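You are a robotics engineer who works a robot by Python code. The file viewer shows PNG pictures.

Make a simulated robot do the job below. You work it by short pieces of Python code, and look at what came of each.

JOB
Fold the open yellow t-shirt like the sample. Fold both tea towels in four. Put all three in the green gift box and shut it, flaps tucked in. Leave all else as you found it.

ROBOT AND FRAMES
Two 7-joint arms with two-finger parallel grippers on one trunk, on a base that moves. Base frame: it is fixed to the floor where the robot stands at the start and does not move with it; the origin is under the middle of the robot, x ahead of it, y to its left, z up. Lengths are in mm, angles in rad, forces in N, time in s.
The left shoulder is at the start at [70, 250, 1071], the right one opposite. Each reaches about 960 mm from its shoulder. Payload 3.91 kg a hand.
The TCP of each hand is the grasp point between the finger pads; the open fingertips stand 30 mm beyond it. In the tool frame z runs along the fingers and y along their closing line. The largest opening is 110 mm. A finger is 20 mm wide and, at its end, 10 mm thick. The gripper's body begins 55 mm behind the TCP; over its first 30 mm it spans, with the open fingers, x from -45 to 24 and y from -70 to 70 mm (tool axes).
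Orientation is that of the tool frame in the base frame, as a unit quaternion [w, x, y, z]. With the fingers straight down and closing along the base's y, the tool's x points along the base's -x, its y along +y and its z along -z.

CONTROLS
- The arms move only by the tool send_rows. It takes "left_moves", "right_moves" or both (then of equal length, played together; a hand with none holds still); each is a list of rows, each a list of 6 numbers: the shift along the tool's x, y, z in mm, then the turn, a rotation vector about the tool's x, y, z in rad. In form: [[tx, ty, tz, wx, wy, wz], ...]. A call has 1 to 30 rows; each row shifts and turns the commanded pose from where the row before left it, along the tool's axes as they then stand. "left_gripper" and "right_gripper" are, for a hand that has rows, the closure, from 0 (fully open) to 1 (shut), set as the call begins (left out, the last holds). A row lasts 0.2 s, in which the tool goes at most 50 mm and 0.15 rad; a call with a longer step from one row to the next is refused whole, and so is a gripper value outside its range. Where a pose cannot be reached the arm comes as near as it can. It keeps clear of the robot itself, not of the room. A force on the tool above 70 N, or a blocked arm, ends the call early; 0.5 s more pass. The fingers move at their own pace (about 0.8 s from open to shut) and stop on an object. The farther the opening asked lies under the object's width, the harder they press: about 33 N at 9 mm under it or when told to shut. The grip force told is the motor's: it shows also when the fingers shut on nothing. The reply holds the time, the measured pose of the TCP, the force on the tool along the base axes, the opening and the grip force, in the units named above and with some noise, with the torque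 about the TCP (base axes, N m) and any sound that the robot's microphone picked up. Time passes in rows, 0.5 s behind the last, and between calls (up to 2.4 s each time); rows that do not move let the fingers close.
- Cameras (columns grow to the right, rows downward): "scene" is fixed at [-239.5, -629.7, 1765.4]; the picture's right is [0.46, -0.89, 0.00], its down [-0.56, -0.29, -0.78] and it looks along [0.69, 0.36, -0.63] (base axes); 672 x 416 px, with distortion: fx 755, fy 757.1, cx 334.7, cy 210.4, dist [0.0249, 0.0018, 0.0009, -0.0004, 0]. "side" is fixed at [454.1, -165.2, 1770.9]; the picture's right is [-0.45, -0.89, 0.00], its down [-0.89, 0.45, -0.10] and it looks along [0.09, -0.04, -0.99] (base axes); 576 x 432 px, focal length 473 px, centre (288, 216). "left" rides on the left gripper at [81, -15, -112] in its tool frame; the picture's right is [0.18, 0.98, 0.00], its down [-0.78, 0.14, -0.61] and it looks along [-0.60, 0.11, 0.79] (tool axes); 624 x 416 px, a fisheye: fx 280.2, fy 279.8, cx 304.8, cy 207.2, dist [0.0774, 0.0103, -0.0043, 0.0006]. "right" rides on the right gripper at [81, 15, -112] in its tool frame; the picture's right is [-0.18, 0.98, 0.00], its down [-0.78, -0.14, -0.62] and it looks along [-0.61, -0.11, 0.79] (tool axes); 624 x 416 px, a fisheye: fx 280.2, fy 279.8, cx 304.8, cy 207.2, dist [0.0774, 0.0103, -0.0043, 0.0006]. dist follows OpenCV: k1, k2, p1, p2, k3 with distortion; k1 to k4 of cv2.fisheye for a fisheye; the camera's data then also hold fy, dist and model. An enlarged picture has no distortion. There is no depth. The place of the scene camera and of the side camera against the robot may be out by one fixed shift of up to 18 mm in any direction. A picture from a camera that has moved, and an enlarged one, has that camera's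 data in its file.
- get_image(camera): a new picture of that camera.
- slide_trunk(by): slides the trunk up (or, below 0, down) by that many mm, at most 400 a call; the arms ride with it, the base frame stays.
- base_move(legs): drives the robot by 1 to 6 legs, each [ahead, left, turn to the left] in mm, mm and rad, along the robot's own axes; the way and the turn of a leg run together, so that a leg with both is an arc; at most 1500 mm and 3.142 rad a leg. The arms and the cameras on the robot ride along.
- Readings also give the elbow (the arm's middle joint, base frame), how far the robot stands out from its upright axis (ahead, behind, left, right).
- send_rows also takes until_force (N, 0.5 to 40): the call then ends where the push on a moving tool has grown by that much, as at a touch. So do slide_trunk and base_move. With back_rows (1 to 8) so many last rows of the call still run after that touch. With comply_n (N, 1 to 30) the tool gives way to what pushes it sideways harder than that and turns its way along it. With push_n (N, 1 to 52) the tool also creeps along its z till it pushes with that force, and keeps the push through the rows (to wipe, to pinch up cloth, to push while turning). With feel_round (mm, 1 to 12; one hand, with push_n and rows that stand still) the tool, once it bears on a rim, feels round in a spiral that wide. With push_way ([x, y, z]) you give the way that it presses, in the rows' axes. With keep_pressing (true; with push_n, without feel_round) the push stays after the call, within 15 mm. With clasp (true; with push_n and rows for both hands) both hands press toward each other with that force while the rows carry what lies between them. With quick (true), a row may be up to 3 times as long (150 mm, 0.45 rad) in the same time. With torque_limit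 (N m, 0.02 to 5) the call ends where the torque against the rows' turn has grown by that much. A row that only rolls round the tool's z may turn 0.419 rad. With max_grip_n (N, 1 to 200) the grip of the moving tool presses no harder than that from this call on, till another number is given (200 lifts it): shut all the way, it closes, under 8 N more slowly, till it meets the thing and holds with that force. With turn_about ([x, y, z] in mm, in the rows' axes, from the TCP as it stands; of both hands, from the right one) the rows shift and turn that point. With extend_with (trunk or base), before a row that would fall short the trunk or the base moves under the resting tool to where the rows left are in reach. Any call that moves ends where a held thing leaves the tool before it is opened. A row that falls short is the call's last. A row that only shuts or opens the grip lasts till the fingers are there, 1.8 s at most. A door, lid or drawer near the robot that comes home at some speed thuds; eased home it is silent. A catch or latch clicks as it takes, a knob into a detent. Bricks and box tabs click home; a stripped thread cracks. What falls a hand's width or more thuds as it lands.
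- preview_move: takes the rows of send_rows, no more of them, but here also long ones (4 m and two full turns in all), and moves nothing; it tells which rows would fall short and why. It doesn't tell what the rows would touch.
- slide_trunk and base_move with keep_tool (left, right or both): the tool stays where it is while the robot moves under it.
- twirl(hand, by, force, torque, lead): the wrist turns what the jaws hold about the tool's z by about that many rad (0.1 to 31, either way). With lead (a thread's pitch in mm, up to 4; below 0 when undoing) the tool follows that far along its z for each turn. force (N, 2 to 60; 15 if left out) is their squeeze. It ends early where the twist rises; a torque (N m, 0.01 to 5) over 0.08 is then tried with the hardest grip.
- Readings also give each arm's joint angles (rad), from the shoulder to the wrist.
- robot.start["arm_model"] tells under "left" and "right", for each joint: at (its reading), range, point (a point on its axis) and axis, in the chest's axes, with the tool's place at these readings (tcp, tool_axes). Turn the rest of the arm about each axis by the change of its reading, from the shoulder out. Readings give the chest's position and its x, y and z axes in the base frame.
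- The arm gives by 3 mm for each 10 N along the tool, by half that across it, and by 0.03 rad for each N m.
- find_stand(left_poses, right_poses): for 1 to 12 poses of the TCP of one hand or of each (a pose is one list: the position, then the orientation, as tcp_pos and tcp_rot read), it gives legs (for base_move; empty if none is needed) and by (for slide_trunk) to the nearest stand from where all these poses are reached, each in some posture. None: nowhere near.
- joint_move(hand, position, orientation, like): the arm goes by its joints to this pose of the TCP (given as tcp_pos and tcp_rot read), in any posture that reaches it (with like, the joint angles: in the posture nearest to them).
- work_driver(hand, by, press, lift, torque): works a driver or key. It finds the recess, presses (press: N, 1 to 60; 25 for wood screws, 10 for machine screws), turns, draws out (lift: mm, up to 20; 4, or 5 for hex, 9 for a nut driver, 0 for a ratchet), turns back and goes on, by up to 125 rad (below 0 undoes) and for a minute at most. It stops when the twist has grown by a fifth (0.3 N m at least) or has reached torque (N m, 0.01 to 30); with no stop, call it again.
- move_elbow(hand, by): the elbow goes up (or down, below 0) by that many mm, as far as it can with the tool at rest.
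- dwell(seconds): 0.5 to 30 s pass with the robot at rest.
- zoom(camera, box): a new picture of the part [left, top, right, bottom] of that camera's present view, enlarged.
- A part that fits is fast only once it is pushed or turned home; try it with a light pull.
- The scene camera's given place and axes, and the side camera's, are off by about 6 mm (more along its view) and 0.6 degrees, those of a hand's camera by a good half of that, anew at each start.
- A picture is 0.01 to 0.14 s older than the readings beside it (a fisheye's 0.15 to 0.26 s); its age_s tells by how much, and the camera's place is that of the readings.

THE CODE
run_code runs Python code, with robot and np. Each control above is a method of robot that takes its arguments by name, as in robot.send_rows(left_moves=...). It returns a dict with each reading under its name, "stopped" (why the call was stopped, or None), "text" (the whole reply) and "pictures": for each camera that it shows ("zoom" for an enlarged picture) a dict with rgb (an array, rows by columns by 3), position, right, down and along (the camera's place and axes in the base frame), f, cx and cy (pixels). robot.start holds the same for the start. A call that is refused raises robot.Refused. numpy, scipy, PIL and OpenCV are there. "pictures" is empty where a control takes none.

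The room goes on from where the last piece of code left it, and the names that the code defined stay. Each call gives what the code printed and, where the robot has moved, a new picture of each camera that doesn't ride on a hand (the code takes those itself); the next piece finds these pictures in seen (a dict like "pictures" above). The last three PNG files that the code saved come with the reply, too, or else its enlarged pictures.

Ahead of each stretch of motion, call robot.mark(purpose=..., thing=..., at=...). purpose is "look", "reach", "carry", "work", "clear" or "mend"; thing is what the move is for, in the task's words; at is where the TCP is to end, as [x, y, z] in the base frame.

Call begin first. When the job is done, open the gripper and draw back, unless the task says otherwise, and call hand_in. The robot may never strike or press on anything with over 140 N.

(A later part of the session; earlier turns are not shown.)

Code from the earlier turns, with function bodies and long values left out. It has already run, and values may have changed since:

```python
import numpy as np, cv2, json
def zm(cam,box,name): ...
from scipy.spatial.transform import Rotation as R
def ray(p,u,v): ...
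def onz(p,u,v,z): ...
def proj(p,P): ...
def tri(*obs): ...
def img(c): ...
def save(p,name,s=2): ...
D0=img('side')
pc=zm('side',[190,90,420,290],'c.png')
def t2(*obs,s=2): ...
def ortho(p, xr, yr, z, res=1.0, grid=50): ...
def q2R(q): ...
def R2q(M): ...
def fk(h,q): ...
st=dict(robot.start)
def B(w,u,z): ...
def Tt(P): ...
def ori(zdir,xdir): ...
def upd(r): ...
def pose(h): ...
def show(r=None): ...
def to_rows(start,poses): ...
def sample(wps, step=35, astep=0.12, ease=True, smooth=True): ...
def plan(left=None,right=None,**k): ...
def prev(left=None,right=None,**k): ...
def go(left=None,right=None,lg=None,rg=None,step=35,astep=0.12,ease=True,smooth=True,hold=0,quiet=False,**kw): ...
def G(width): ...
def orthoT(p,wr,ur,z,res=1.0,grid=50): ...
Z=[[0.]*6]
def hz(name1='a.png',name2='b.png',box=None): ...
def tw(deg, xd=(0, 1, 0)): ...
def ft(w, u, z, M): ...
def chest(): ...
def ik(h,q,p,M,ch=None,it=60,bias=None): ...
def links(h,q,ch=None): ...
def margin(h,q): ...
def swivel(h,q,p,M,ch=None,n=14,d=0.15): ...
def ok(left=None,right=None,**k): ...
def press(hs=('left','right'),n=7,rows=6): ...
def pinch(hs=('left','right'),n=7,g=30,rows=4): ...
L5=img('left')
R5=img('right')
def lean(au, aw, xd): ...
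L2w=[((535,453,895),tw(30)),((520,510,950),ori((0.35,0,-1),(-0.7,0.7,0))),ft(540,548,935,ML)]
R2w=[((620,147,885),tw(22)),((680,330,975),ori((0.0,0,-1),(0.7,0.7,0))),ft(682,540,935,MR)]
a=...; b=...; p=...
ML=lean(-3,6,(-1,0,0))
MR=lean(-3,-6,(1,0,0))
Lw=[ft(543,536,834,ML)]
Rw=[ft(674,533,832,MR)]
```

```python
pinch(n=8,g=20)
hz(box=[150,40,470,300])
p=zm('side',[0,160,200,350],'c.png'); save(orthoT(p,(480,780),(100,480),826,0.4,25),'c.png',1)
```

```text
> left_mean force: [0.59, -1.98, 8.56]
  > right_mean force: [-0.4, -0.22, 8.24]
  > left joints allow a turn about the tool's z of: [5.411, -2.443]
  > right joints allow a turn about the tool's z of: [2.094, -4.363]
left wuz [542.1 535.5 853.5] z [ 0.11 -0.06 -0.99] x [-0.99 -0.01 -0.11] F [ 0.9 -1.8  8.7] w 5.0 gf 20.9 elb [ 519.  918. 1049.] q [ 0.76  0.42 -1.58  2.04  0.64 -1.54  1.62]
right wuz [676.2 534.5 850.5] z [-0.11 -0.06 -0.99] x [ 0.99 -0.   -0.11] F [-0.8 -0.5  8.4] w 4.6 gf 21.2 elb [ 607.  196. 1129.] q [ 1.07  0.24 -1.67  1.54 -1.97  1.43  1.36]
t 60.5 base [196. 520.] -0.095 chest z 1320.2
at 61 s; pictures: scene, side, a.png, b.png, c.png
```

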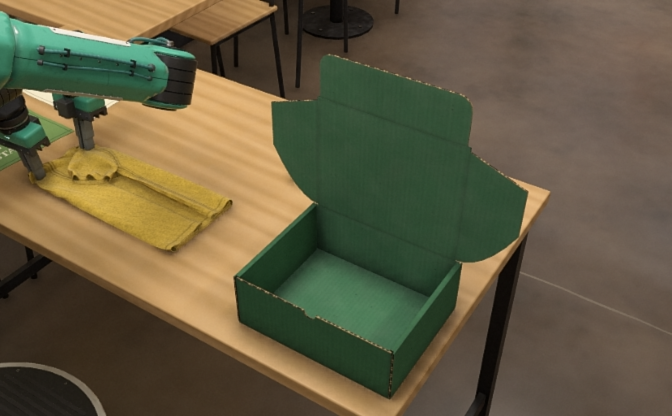

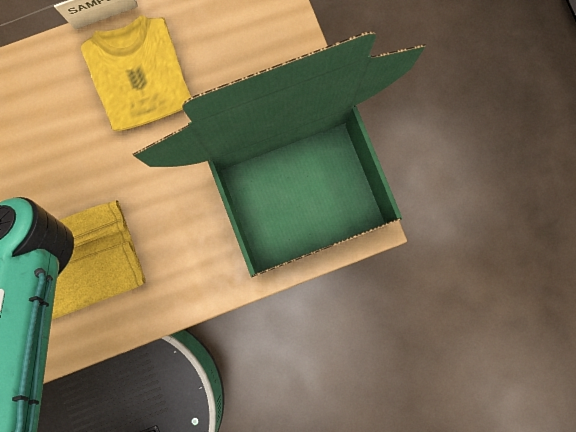

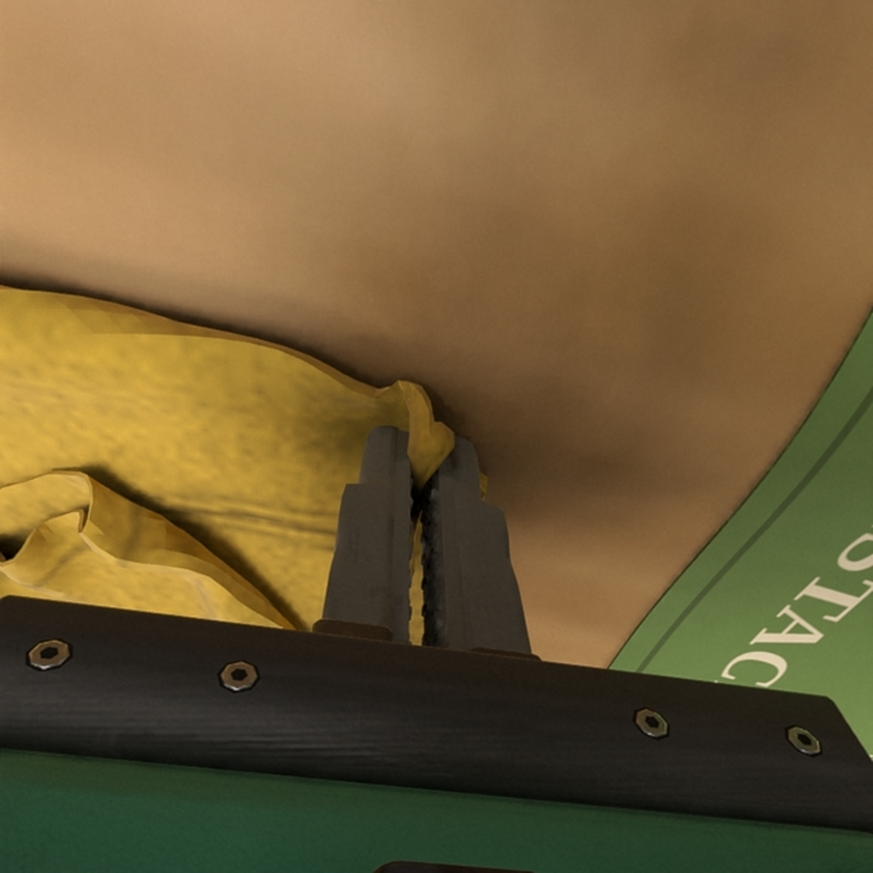

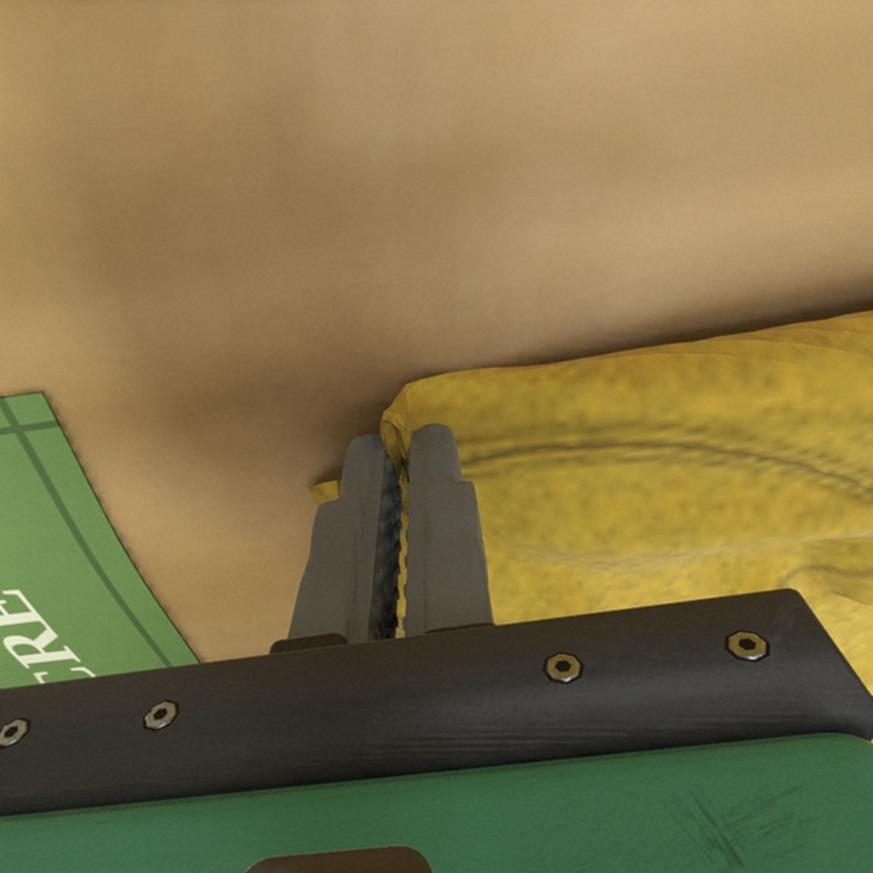

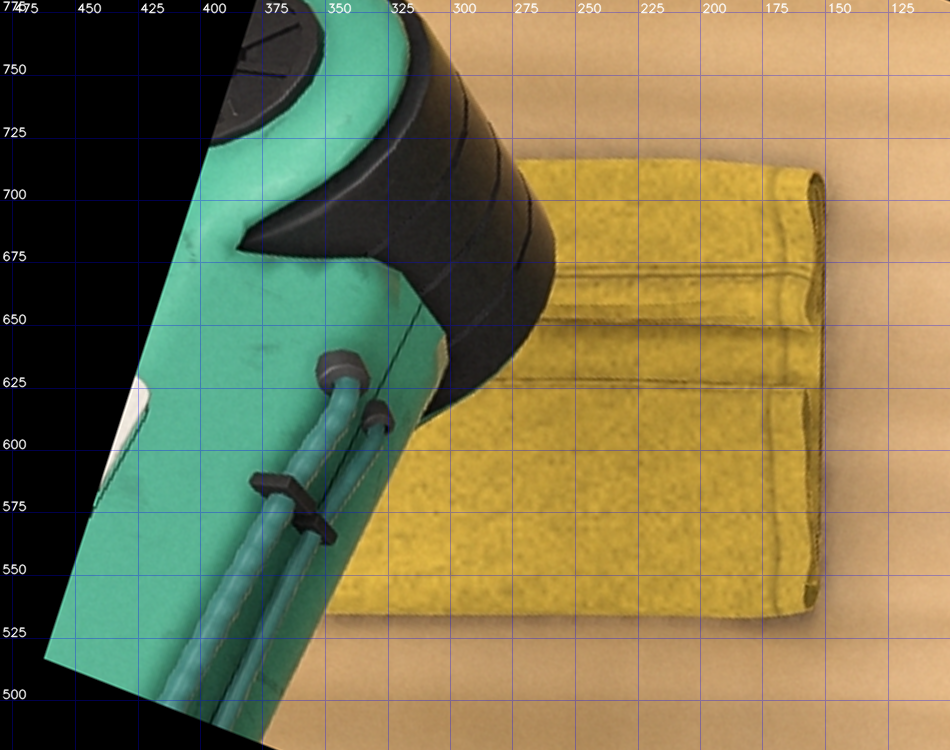

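```python
tr=[(520,848,-3,0),(470,905,-2,.15),(410,962,2,.3),(358,988,6,.5),(305,965,10,.7),(245,908,13,.85),(200,858,15,1),(184,840,15,1)]
Lw=[ft(545-5*k,u,z+2,lean(a,6,(-1,0,0))) for u,z,a,k in tr]; Rw=[ft(673-4*k,u-1,z,lean(a,-6,(1,0,0))) for u,z,a,k in tr]
good=ok(Lw,Rw,step=24)
q=st['right_joint angles']
for p,M in Rw:
    q,e=ik('right',q,B(*p),M); S_,E_,W_,P_=links('right',q)
    d=min(np.linalg.norm(E_+(W_-E_)*t-np.array([682,17,zz])) for t in np.linspace(0,1,21) for zz in(1060,1090,1115))
    print(E_.round(),W_.round(),round(d))
```

```text
22 rows: left hand would fall short: row 16, 17, 18, 19, 20, 21, 22 (row 16: the arm would meet the robot's body; short by 22.0 mm and 0.017 rad; no clear posture reaches the last pose from here; it does with the base 0.0 mm ahead and -200.0 to the left; with extend_with the robot looks for a place from which the rows are in reach)
[ 610.  178. 1142.] [ 696.  530. 1066.] 179
[ 604.  121. 1174.] [ 695.  477. 1124.] 143
[ 577.   51. 1207.] [ 695.  401. 1181.] 144
[ 539.   -2. 1225.] [ 694.  334. 1206.] 162
[ 492.  -42. 1226.] [ 693.  266. 1180.] 156
[ 449.  -67. 1220.] [ 692.  195. 1121.] 121
[ 428.  -75. 1213.] [ 691.  142. 1069.] 91
[ 424.  -76. 1209.] [ 691.  126. 1051.] 82
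at 61 s; pictures: scene, side
```

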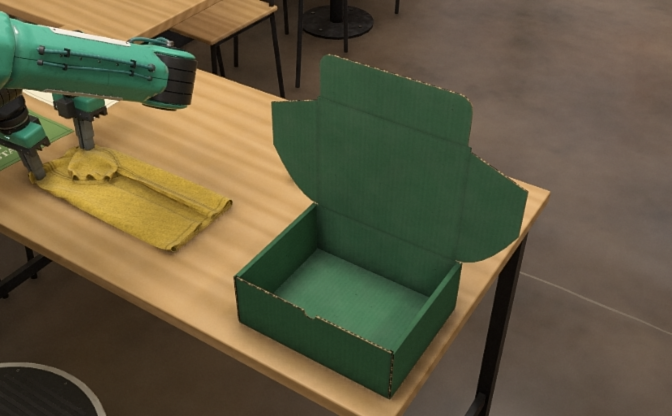

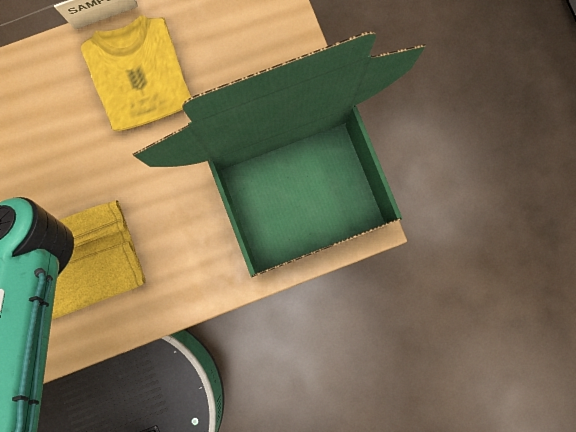

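```python
def ch_at(dw,du,dz=0,dth=0):
    c,C=chest(); return c+B(dw,du,dz), R.from_rotvec([0,0,dth]).as_matrix()@C
def wingd(E_,W_): return min(np.linalg.norm(E_+(W_-E_)*t-np.array([682,17,zz])) for t in np.linspace(0,1,21) for zz in(1060,1090,1115))
for dw,du in[(0,-200),(-80,-200),(-120,-200),(-100,-170)]:
    qr=st['right_joint angles'];ql=st['left_joint angles']
    for i in range(4):
        qr,e=ik('right',qr,B(*Rw[i][0]),Rw[i][1]); ql,e=ik('left',ql,B(*Lw[i][0]),Lw[i][1])
    for f in np.linspace(0,1,6):
        ch=ch_at(dw*f,du*f); qr,e=ik('right',qr,B(*Rw[3][0]),Rw[3][1],ch); ql,e=ik('left',ql,B(*Lw[3][0]),Lw[3][1],ch)
    for i in range(4,8):
        qr,e=ik('right',qr,B(*Rw[i][0]),Rw[i][1],ch); ql,e2=ik('left',ql,B(*Lw[i][0]),Lw[i][1],ch)
    S_,E_,W_,P_=links('right',qr,ch); print(dw,du,'R',E_.round(),round(wingd(E_,W_)),qr.round(2),'L',links('left',ql,ch)[1].round(),ql.round(2),round(e2,4))
def P7(p,M): return [*map(float,B(*p)),*R2q(M)]
print(robot.find_stand(left_poses=[P7(*Lw[3]),P7(*Lw[-1])],right_poses=[P7(*Rw[3]),P7(*Rw[-1])])['text'])
```

```text
0 -200 R [ 519. -186. 1153.] 46 [ 0.98  0.75 -1.54  1.81 -1.86  1.14  1.02] L [ 553.  496. 1055.] [ 0.83 -0.14 -1.64  1.55  0.77 -1.87  1.68] 0.0
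-80 -200 R [ 468. -152. 1150.] 63 [ 1.02  0.65 -1.48  1.56 -1.75  1.18  0.85] L [ 492.  496. 1077.] [ 0.9  -0.14 -1.58  1.39  0.79 -1.8   1.52] 0.0
-120 -200 R [ 443. -131. 1150.] 71 [ 1.04  0.58 -1.46  1.41 -1.71  1.2   0.76] L [ 459.  492. 1088.] [ 0.93 -0.16 -1.55  1.28  0.8  -1.76  1.43] 0.0
-100 -170 R [ 444. -130. 1155.] 71 [ 1.03  0.67 -1.46  1.49 -1.71  1.19  0.76] L [ 471.  493. 1089.] [ 0.92 -0.23 -1.57  1.24  0.8  -1.76  1.46] 0.0
legs: [[0.0, -150.0, 0.0]]
by: 0.0
at 61 s; pictures: scene, side
```

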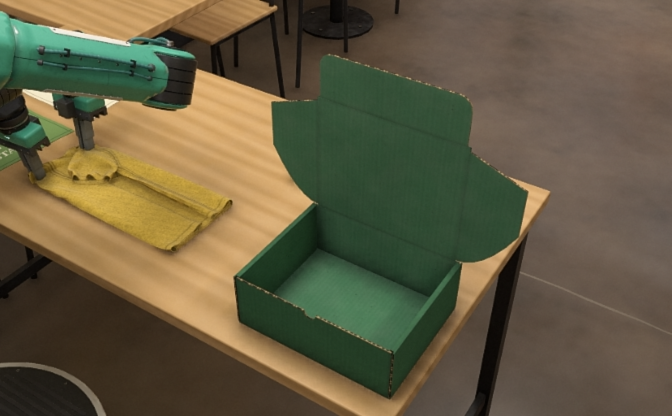

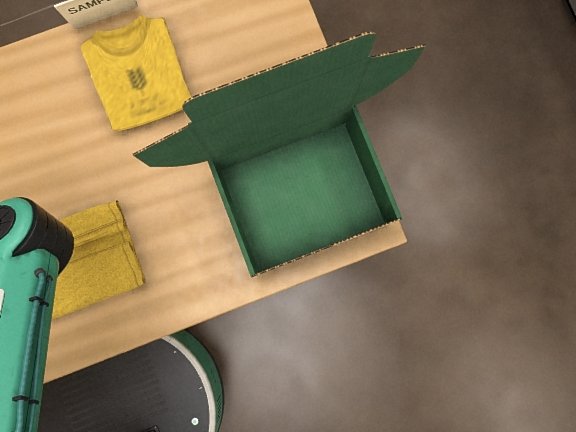

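```python
robot.mark(purpose='work',thing='open yellow t-shirt',at=[float(v) for v in B(*Lw[-1][0])])
if ok(Lw[:4],Rw[:4],step=24):
    r=go(Lw[:4],Rw[:4],step=24)
    r=upd(robot.base_move(legs=[[-90,-170,0]],keep_tool='both')); show(r)
    tr2=[(305,965,8,.7),(245,908,10,.85),(205,862,12,1)]
    Lw2=[ft(545-5*k,u,z+2,lean(a,6,(-1,0,0))) for u,z,a,k in tr2]; Rw2=[ft(673-4*k,u-1,z,lean(a,-6,(1,0,0))) for u,z,a,k in tr2]
    ok(Lw2+[Lw[-1]],Rw2+[Rw[-1]],step=24)
    q=st['right_joint angles']
    for p,M in Rw2+[ft(669,183,840,lean(12,-6,(1,0,0)))]:
        q,e=ik('right',q,B(*p),M); S_,E_,W_,P_=links('right',q); print(E_.round(),W_.round(),round(wingd(E_,W_)))
    hz(box=[60,0,560,400])
    p=zm('scene',[0,40,330,280],'c.png'); save(p,'c.png',1.5)
```

```text
12 rows: every row is in reach
  > left joints allow a turn about the tool's z of: [4.887, -1.222]
  > right joints allow a turn about the tool's z of: [1.745, -4.189]
left wuz [ 539.2  353.1 1014.6] z [ 0.1   0.11 -0.99] x [-0.99  0.01 -0.1 ] F [ 0.6  0.1 -0.4] w 4.3 gf 20.4 elb [ 637.  684. 1203.] q [ 1.27 -0.17 -1.66  1.77  1.22 -1.73  1.95]
right wuz [ 673.7  351.7 1013.4] z [-0.1   0.11 -0.99] x [ 1.    0.01 -0.1 ] F [ 0.   0.  -0.2] w 4.3 gf 20.1 elb [ 537.   -5. 1221.] q [ 1.22  0.81 -1.46  2.02 -1.73  1.48  1.19]
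t 64.1 base [196. 520.] -0.095 chest z 1318.9
left wuz [ 542.   360.4 1014.6] z [ 0.1   0.11 -0.99] x [-1.    0.01 -0.1 ] F [ 0.2 -0.2 -0.4] w 4.3 gf 19.4 elb [ 551.  708. 1224.] q [ 1.32  0.3  -1.65  2.    1.2  -1.66  1.71]
right wuz [ 675.7  359.2 1013. ] z [-0.1   0.11 -0.99] x [ 0.99  0.01 -0.1 ] F [-0.3 -0.  -0.4] w 4.3 gf 20.1 elb [ 547.   -3. 1209.] q [ 1.27  0.33 -1.47  1.57 -1.72  1.5   1.21]
t 68.8 base [109. 358.] -0.092 chest z 1320.4
11 rows: every row is in reach
[ 525.  -56. 1201.] [ 693.  273. 1182.] 133
[ 491. -100. 1180.] [ 692.  206. 1124.] 101
[ 467. -123. 1165.] [ 691.  158. 1076.] 82
[ 458. -130. 1159.] [ 691.  137. 1054.] 73
at 69 s; pictures: scene, side, a.png, b.png, c.png
```

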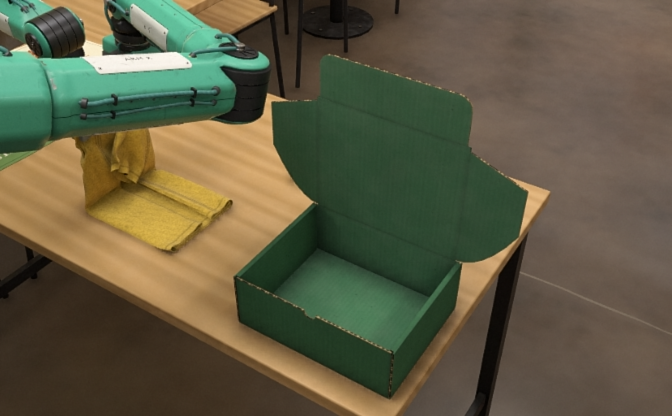

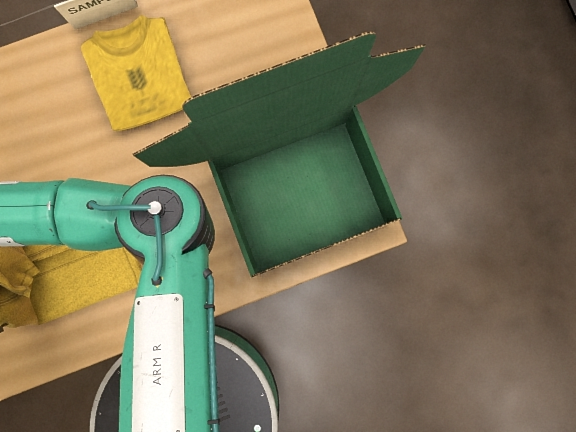

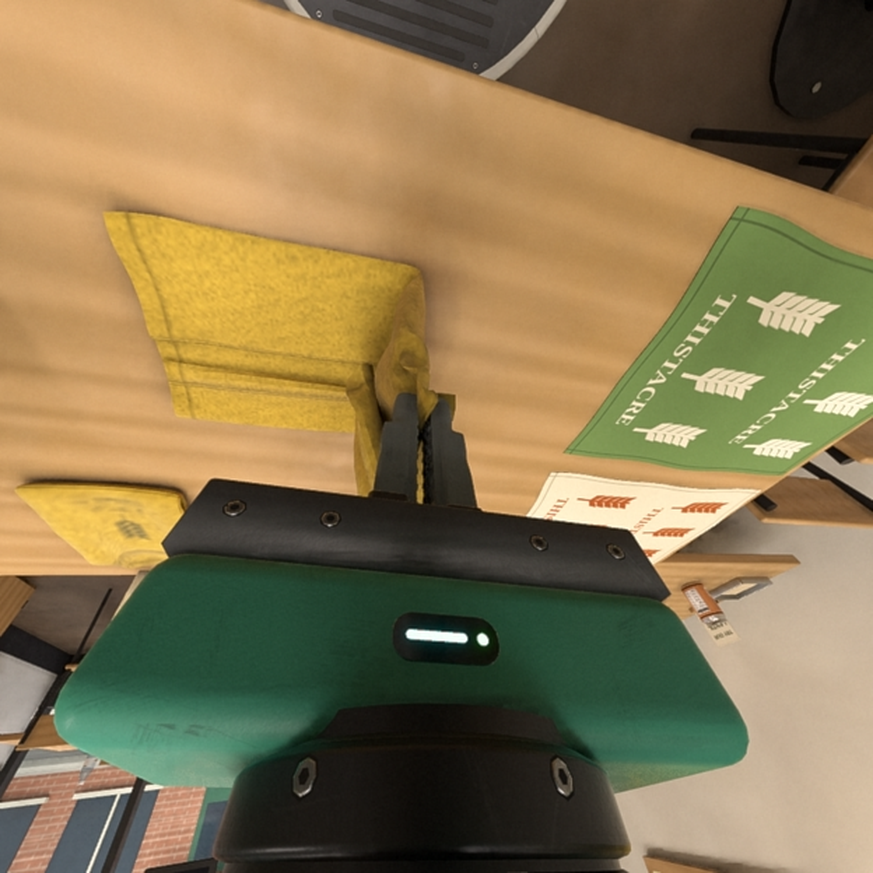

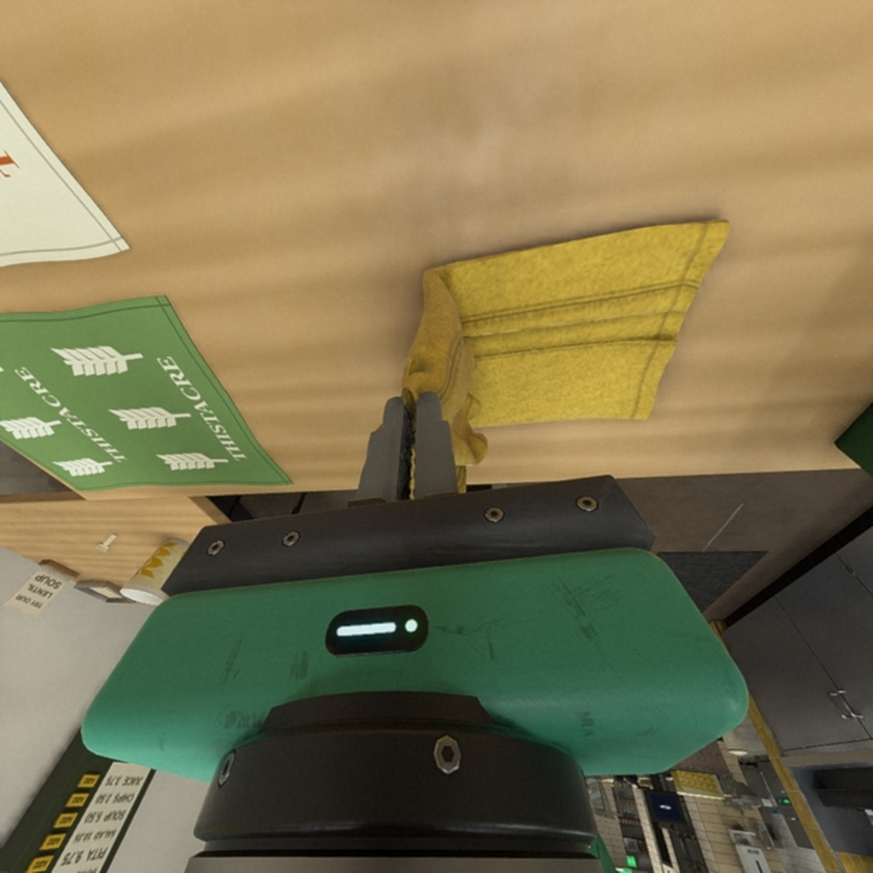

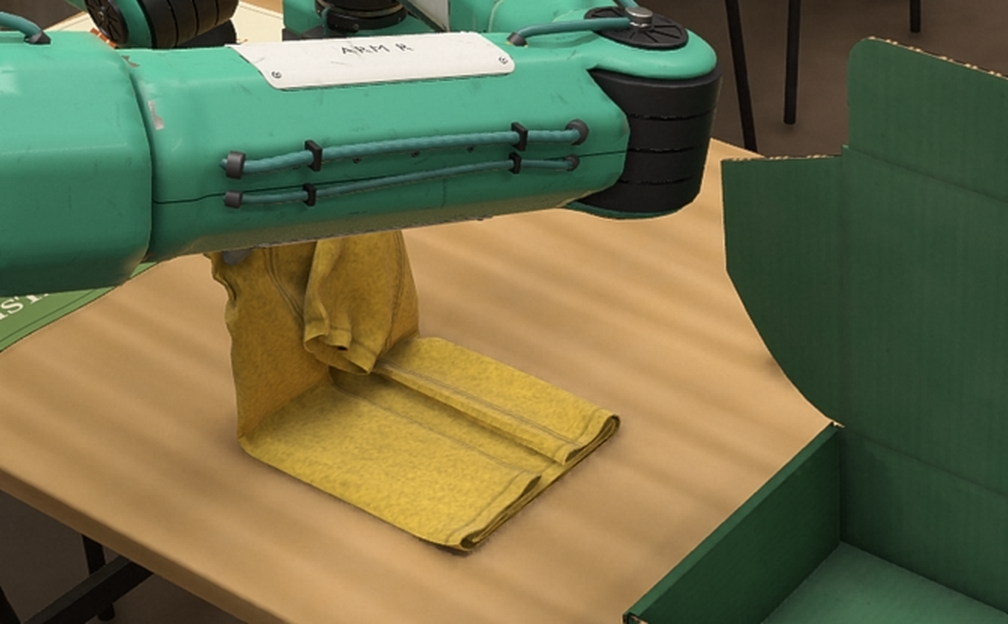

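```python
L7=img('left');R7=img('right')
a=orthoT(L7,(470,760),(100,400),824,0.5,25); b=orthoT(R7,(470,760),(100,400),824,0.5,25)
save(np.hstack([a,b]),'a.png',1)
```

```text
at 69 s; pictures: a.png
```

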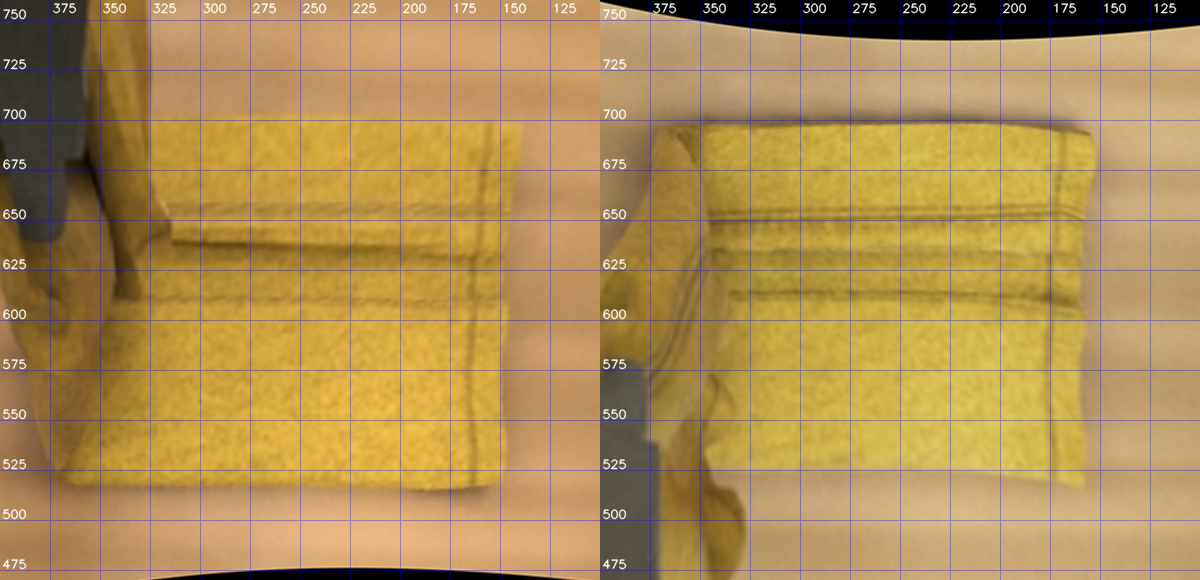

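```python
tr2=[(308,965,8,.7),(248,908,10,.85),(205,862,12,1),(187,842,13,1)]
Lw2=[ft(545-3*k,u-2,z+2,lean(a+2,6,(-1,0,0))) for u,z,a,k in tr2]; Rw2=[ft(673-2*k,u+2,z,lean(a,-6,(1,0,0))) for u,z,a,k in tr2]
if ok(Lw2,Rw2,step=22):
    r=go(Lw2,Rw2,step=22)
    hz(box=[60,0,560,400])
    p=zm('scene',[60,100,300,280],'c.png'); save(p,'c.png',1.5)
```

```text
12 rows: every row is in reach
  > left joints allow a turn about the tool's z of: [4.712, -1.571]
  > right joints allow a turn about the tool's z of: [2.269, -3.84]
left wuz [539.4 177.  872.2] z [ 0.1   0.26 -0.96] x [-0.99  0.02 -0.1 ] F [0.6 0.2 0.3] w 4.3 gf 20.4 elb [ 517.  488. 1150.] q [ 1.12 -0.26 -1.82  1.27  1.09 -1.61  1.63]
right wuz [673.9 181.7 871.6] z [-0.1   0.22 -0.97] x [ 0.99  0.02 -0.1 ] F [-0.5  0.1  0.7] w 4.3 gf 20.7 elb [ 457. -129. 1158.] q [ 1.03  0.69 -1.48  1.56 -1.76  1.22  0.83]
t 72.0 base [109. 358.] -0.092 chest z 1320.2
at 72 s; pictures: scene, side, a.png, b.png, c.png
```

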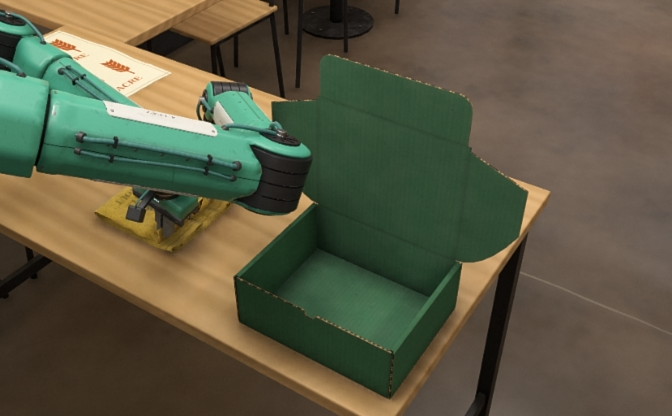

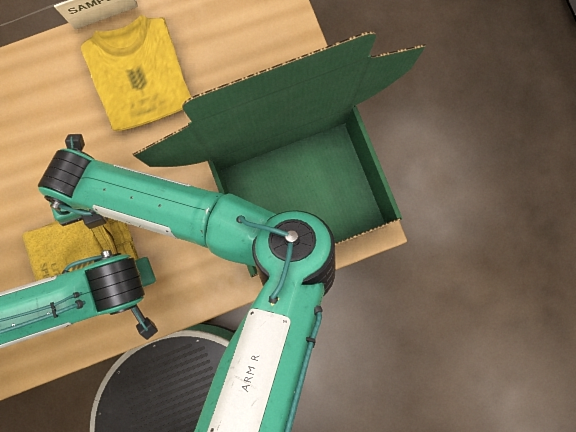

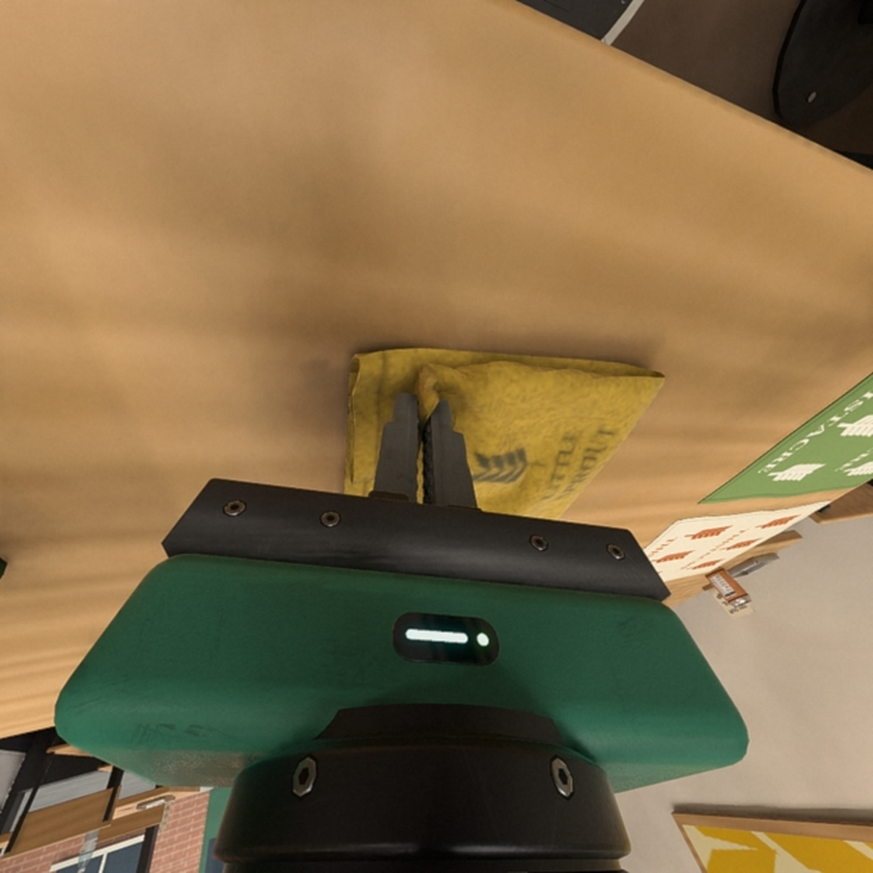

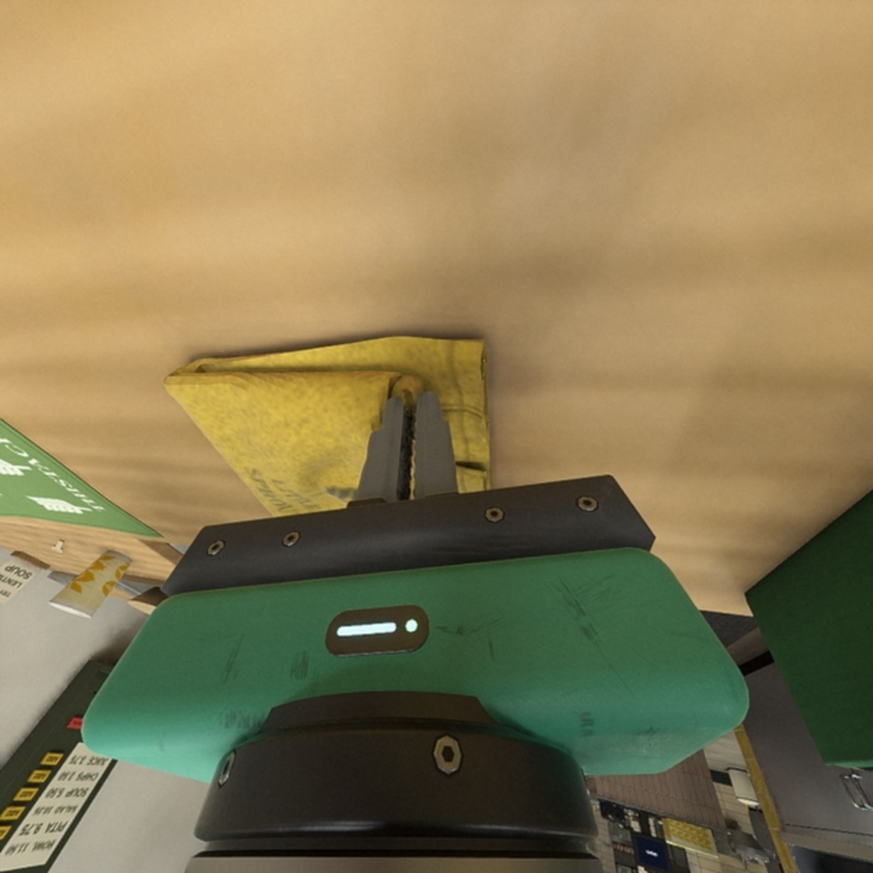

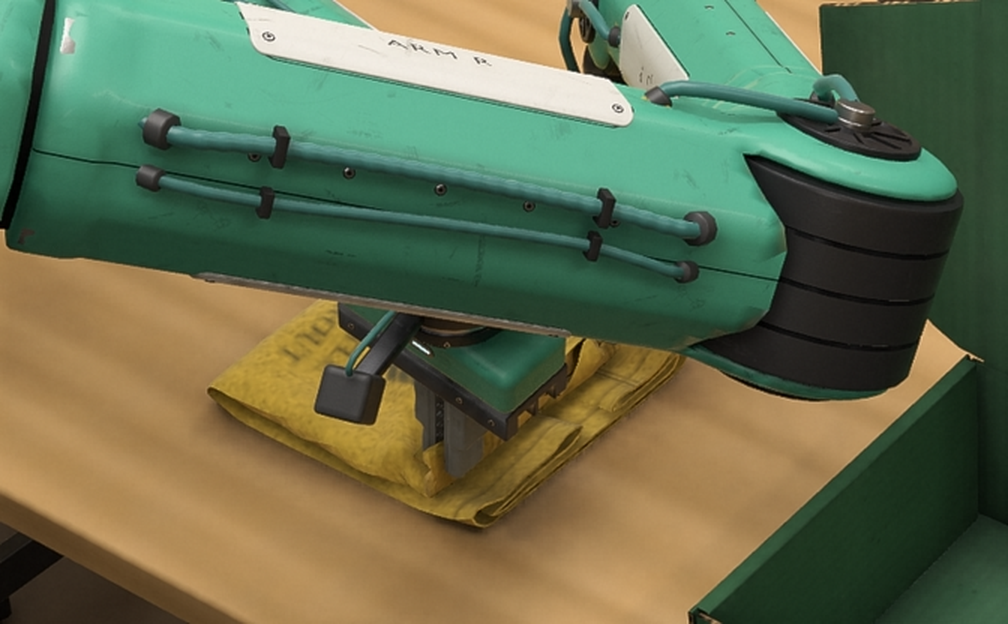

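```python
robot.mark(purpose='clear',thing='open yellow t-shirt',at=[float(v) for v in B(540,160,895)])
r=upd(robot.send_rows(left_moves=Z*2,right_moves=Z*2,left_gripper=G(30),right_gripper=G(30))); show(r)
hz(box=[170,90,450,300])
p=zm('scene',[110,170,230,260],'c.png'); save(p,'c.png',1.5)
```

```text
> left_mean force: [0.15, -0.14, -0.04]
  > right_mean force: [-0.01, -0.16, 0.34]
  > left joints allow a turn about the tool's z of: [4.712, -1.571]
  > right joints allow a turn about the tool's z of: [2.269, -3.84]
left wuz [539.6 177.6 872.4] z [ 0.1   0.26 -0.96] x [-0.99  0.02 -0.1 ] F [ 0.1 -0.3 -0.2] w 30.4 gf 0.0 elb [ 518.  489. 1150.] q [ 1.12 -0.26 -1.82  1.28  1.09 -1.61  1.62]
right wuz [674.3 181.6 871.5] z [-0.1   0.22 -0.97] x [ 0.99  0.03 -0.1 ] F [ 0.  -0.4  0.5] w 30.4 gf 0.0 elb [ 457. -129. 1157.] q [ 1.03  0.68 -1.48  1.56 -1.76  1.22  0.83]
t 73.5 base [109. 358.] -0.092 chest z 1320.2
at 74 s; pictures: scene, side, a.png, b.png, c.png
```

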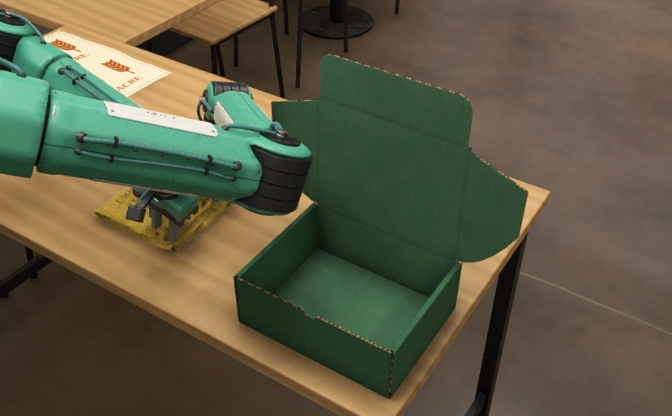

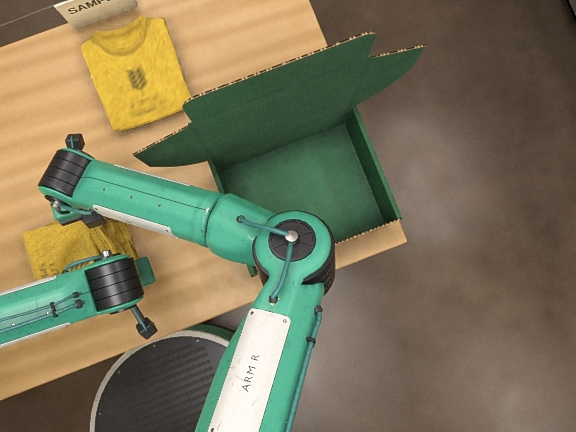

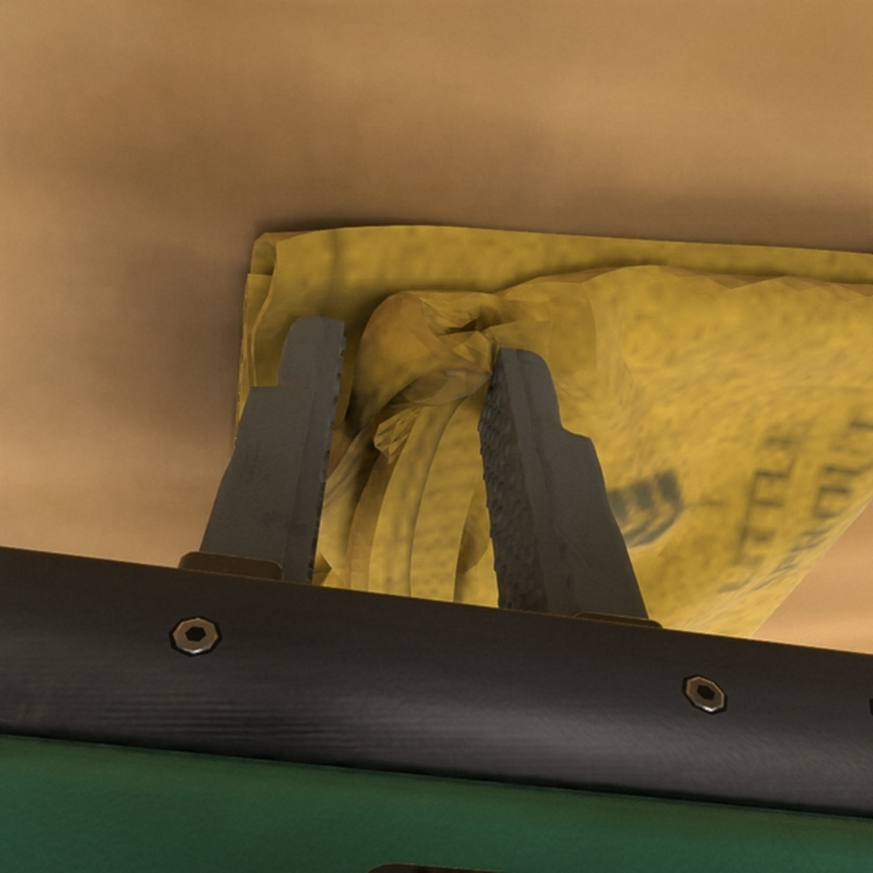

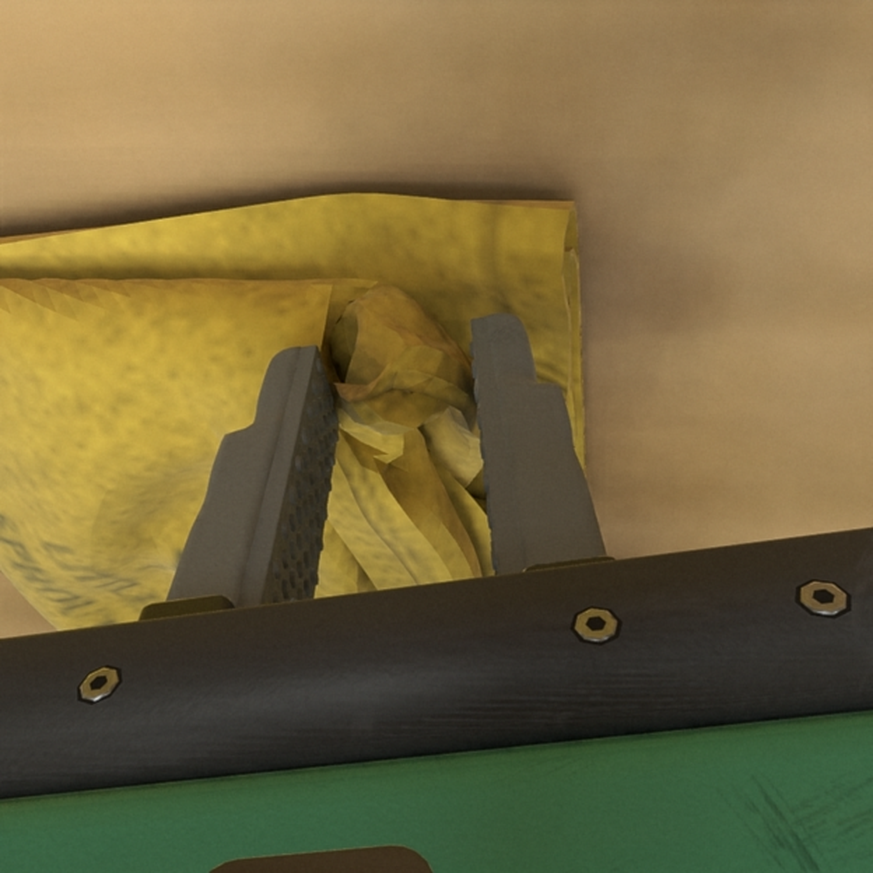

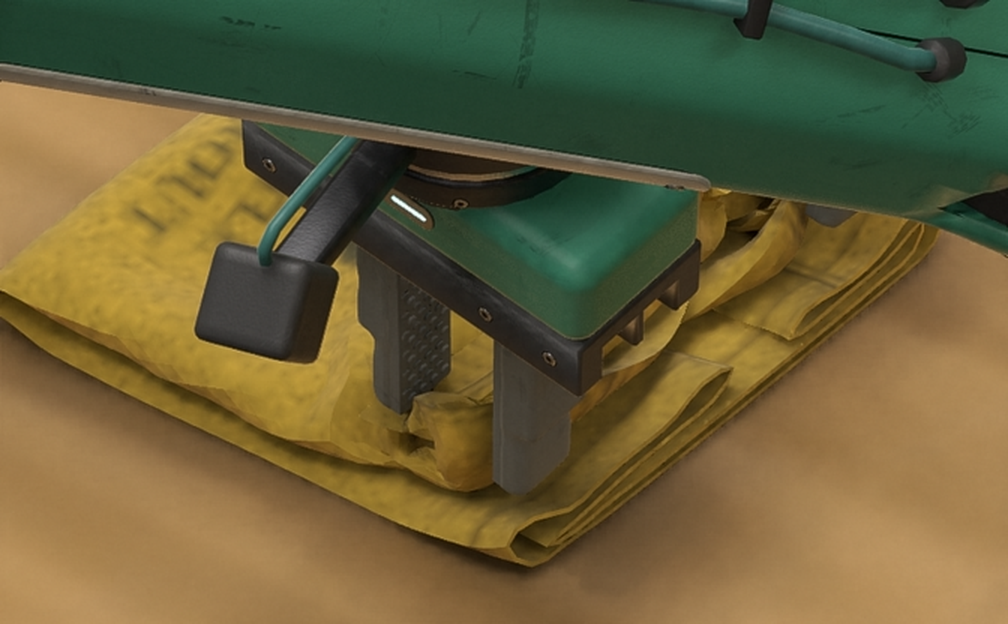

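```python
Lw=[ft(543,165,841,lean(9,6,(-1,0,0))),ft(543,143,840,lean(4,6,(-1,0,0)))]
Rw=[ft(671,169,839,lean(7,-6,(1,0,0))),ft(671,147,838,lean(2,-6,(1,0,0)))]
robot.mark(purpose='work',thing='open yellow t-shirt',at=[float(v) for v in B(*Lw[-1][0])])
if ok(Lw,Rw,step=10):
    r=go(Lw,Rw,step=10)
    hz(box=[170,90,450,300])
    p=zm('scene',[110,170,250,270],'c.png'); save(p,'c.png',1.5)
```

```text
5 rows: every row is in reach
  > left joints allow a turn about the tool's z of: [4.712, -1.571]
  > right joints allow a turn about the tool's z of: [2.094, -3.84]
left wuz [540.4 141.1 870.6] z [ 0.1   0.07 -0.99] x [-0.99  0.01 -0.1 ] F [0.4 0.2 0. ] w 30.4 gf 0.0 elb [ 515.  492. 1143.] q [ 1.1  -0.25 -1.78  1.28  1.04 -1.44  1.63]
right wuz [673.5 145.4 867.2] z [-0.11  0.04 -0.99] x [ 0.99 -0.   -0.11] F [-0.1 -0.  -0.2] w 30.4 gf 0.0 elb [ 461. -131. 1169.] q [ 1.08  0.69 -1.54  1.56 -1.85  1.32  0.9 ]
t 75.1 base [109. 358.] -0.092 chest z 1320.5
at 75 s; pictures: scene, side, a.png, b.png, c.png
```

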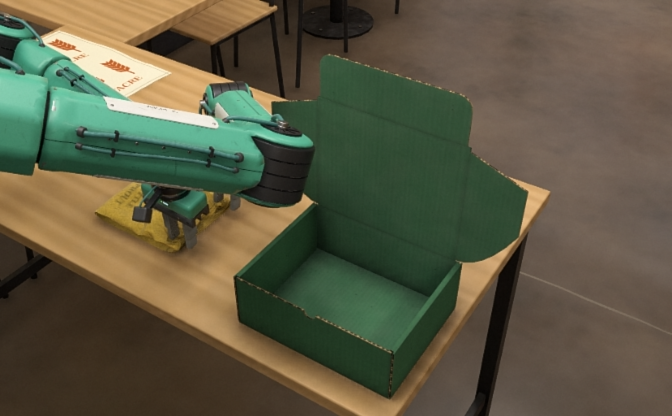

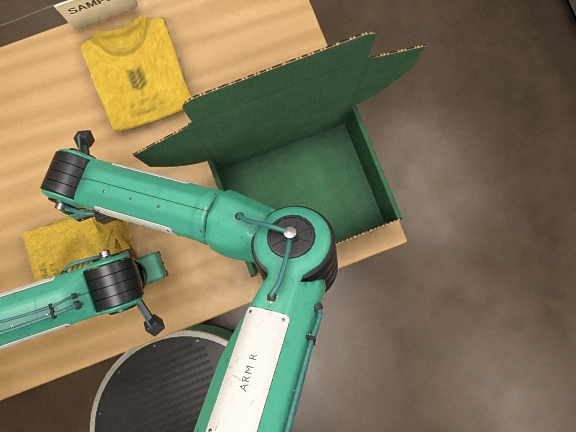

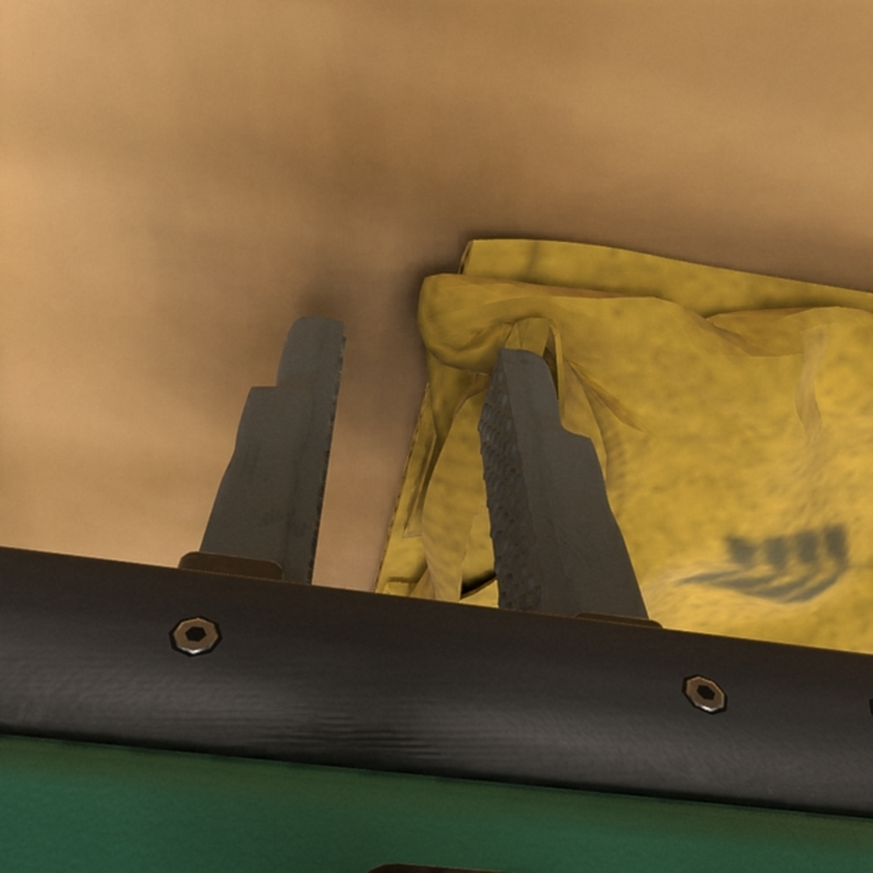

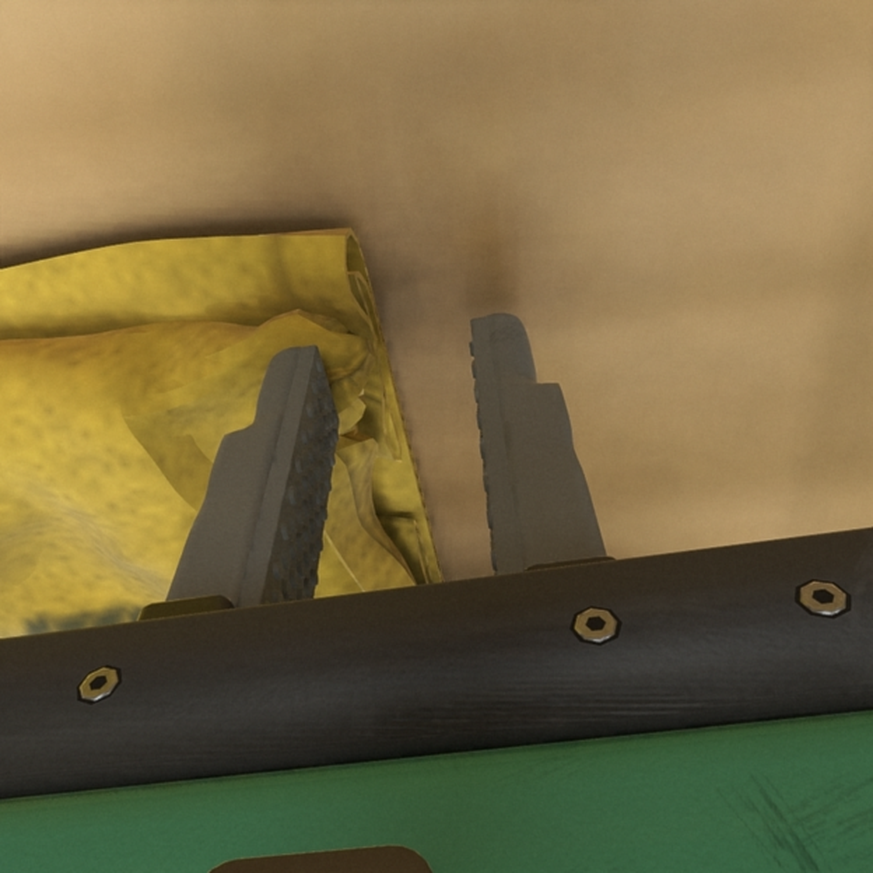

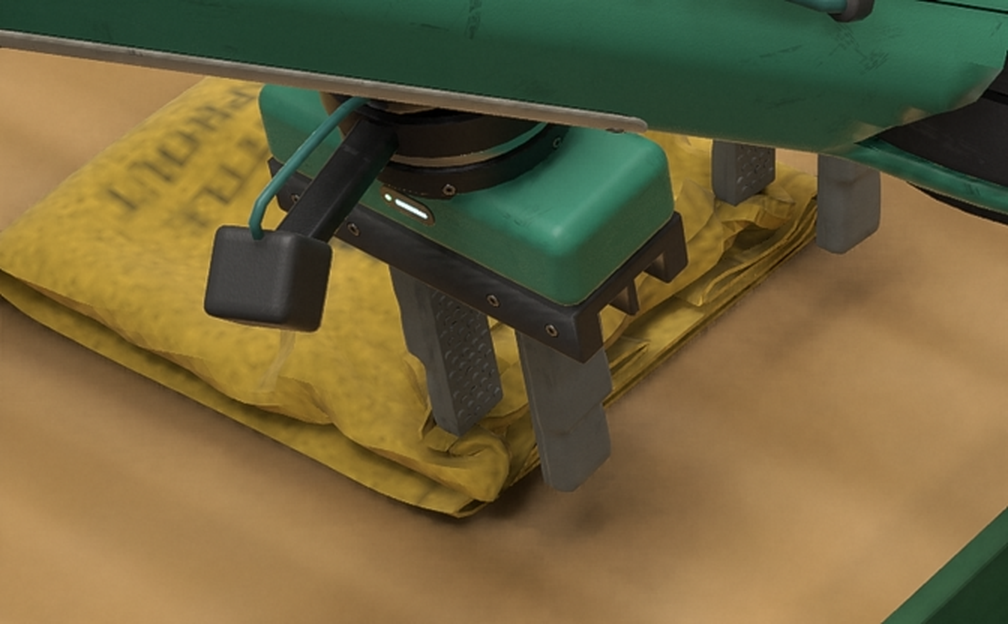

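```python
Lw=[ft(543,122,840,lean(0,6,(-1,0,0))),ft(540,118,875,lean(0,6,(-1,0,0))),ft(535,300,1010,lean(0,6,(-1,0,0)))]
Rw=[ft(671,130,838,lean(-2,-6,(1,0,0))),ft(673,128,873,lean(-3,-6,(1,0,0))),ft(690,280,1010,lean(0,-6,(1,0,0)))]
robot.mark(purpose='clear',thing='open yellow t-shirt',at=[float(v) for v in B(*Lw[-1][0])])
if ok(Lw,Rw,step=22):
    r=go(Lw,Rw,step=22)
    L8=img('left');R8=img('right')
    a=orthoT(L8,(470,760),(80,400),835,0.5,25); b=orthoT(R8,(470,760),(80,400),835,0.5,25)
    save(np.hstack([a,b]),'a.png',1)
    p=zm('scene',[80,150,260,270],'c.png'); save(p,'c.png',1.8)
```

```text
14 rows: every row is in reach
  > left joints allow a turn about the tool's z of: [4.712, -1.396]
  > right joints allow a turn about the tool's z of: [1.92, -4.014]
left wuz [ 531.5  300.7 1038.9] z [ 0.11  0.   -0.99] x [-0.99 -0.   -0.11] F [ 0.1 -0.5 -0.2] w 30.4 gf 0.0 elb [ 558.  667. 1216.] q [ 1.31  0.2  -1.57  1.97  1.2  -1.65  1.76]
right wuz [ 693.2  282.1 1039.6] z [-0.1  -0.   -0.99] x [ 0.99  0.   -0.1 ] F [ 0.  -0.1 -0.4] w 30.4 gf 0.0 elb [ 537.  -46. 1232.] q [ 1.33  0.45 -1.46  1.6  -1.7   1.62  1.15]
t 78.3 base [109. 358.] -0.092 chest z 1319.4
at 78 s; pictures: scene, side, a.png, c.png
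```

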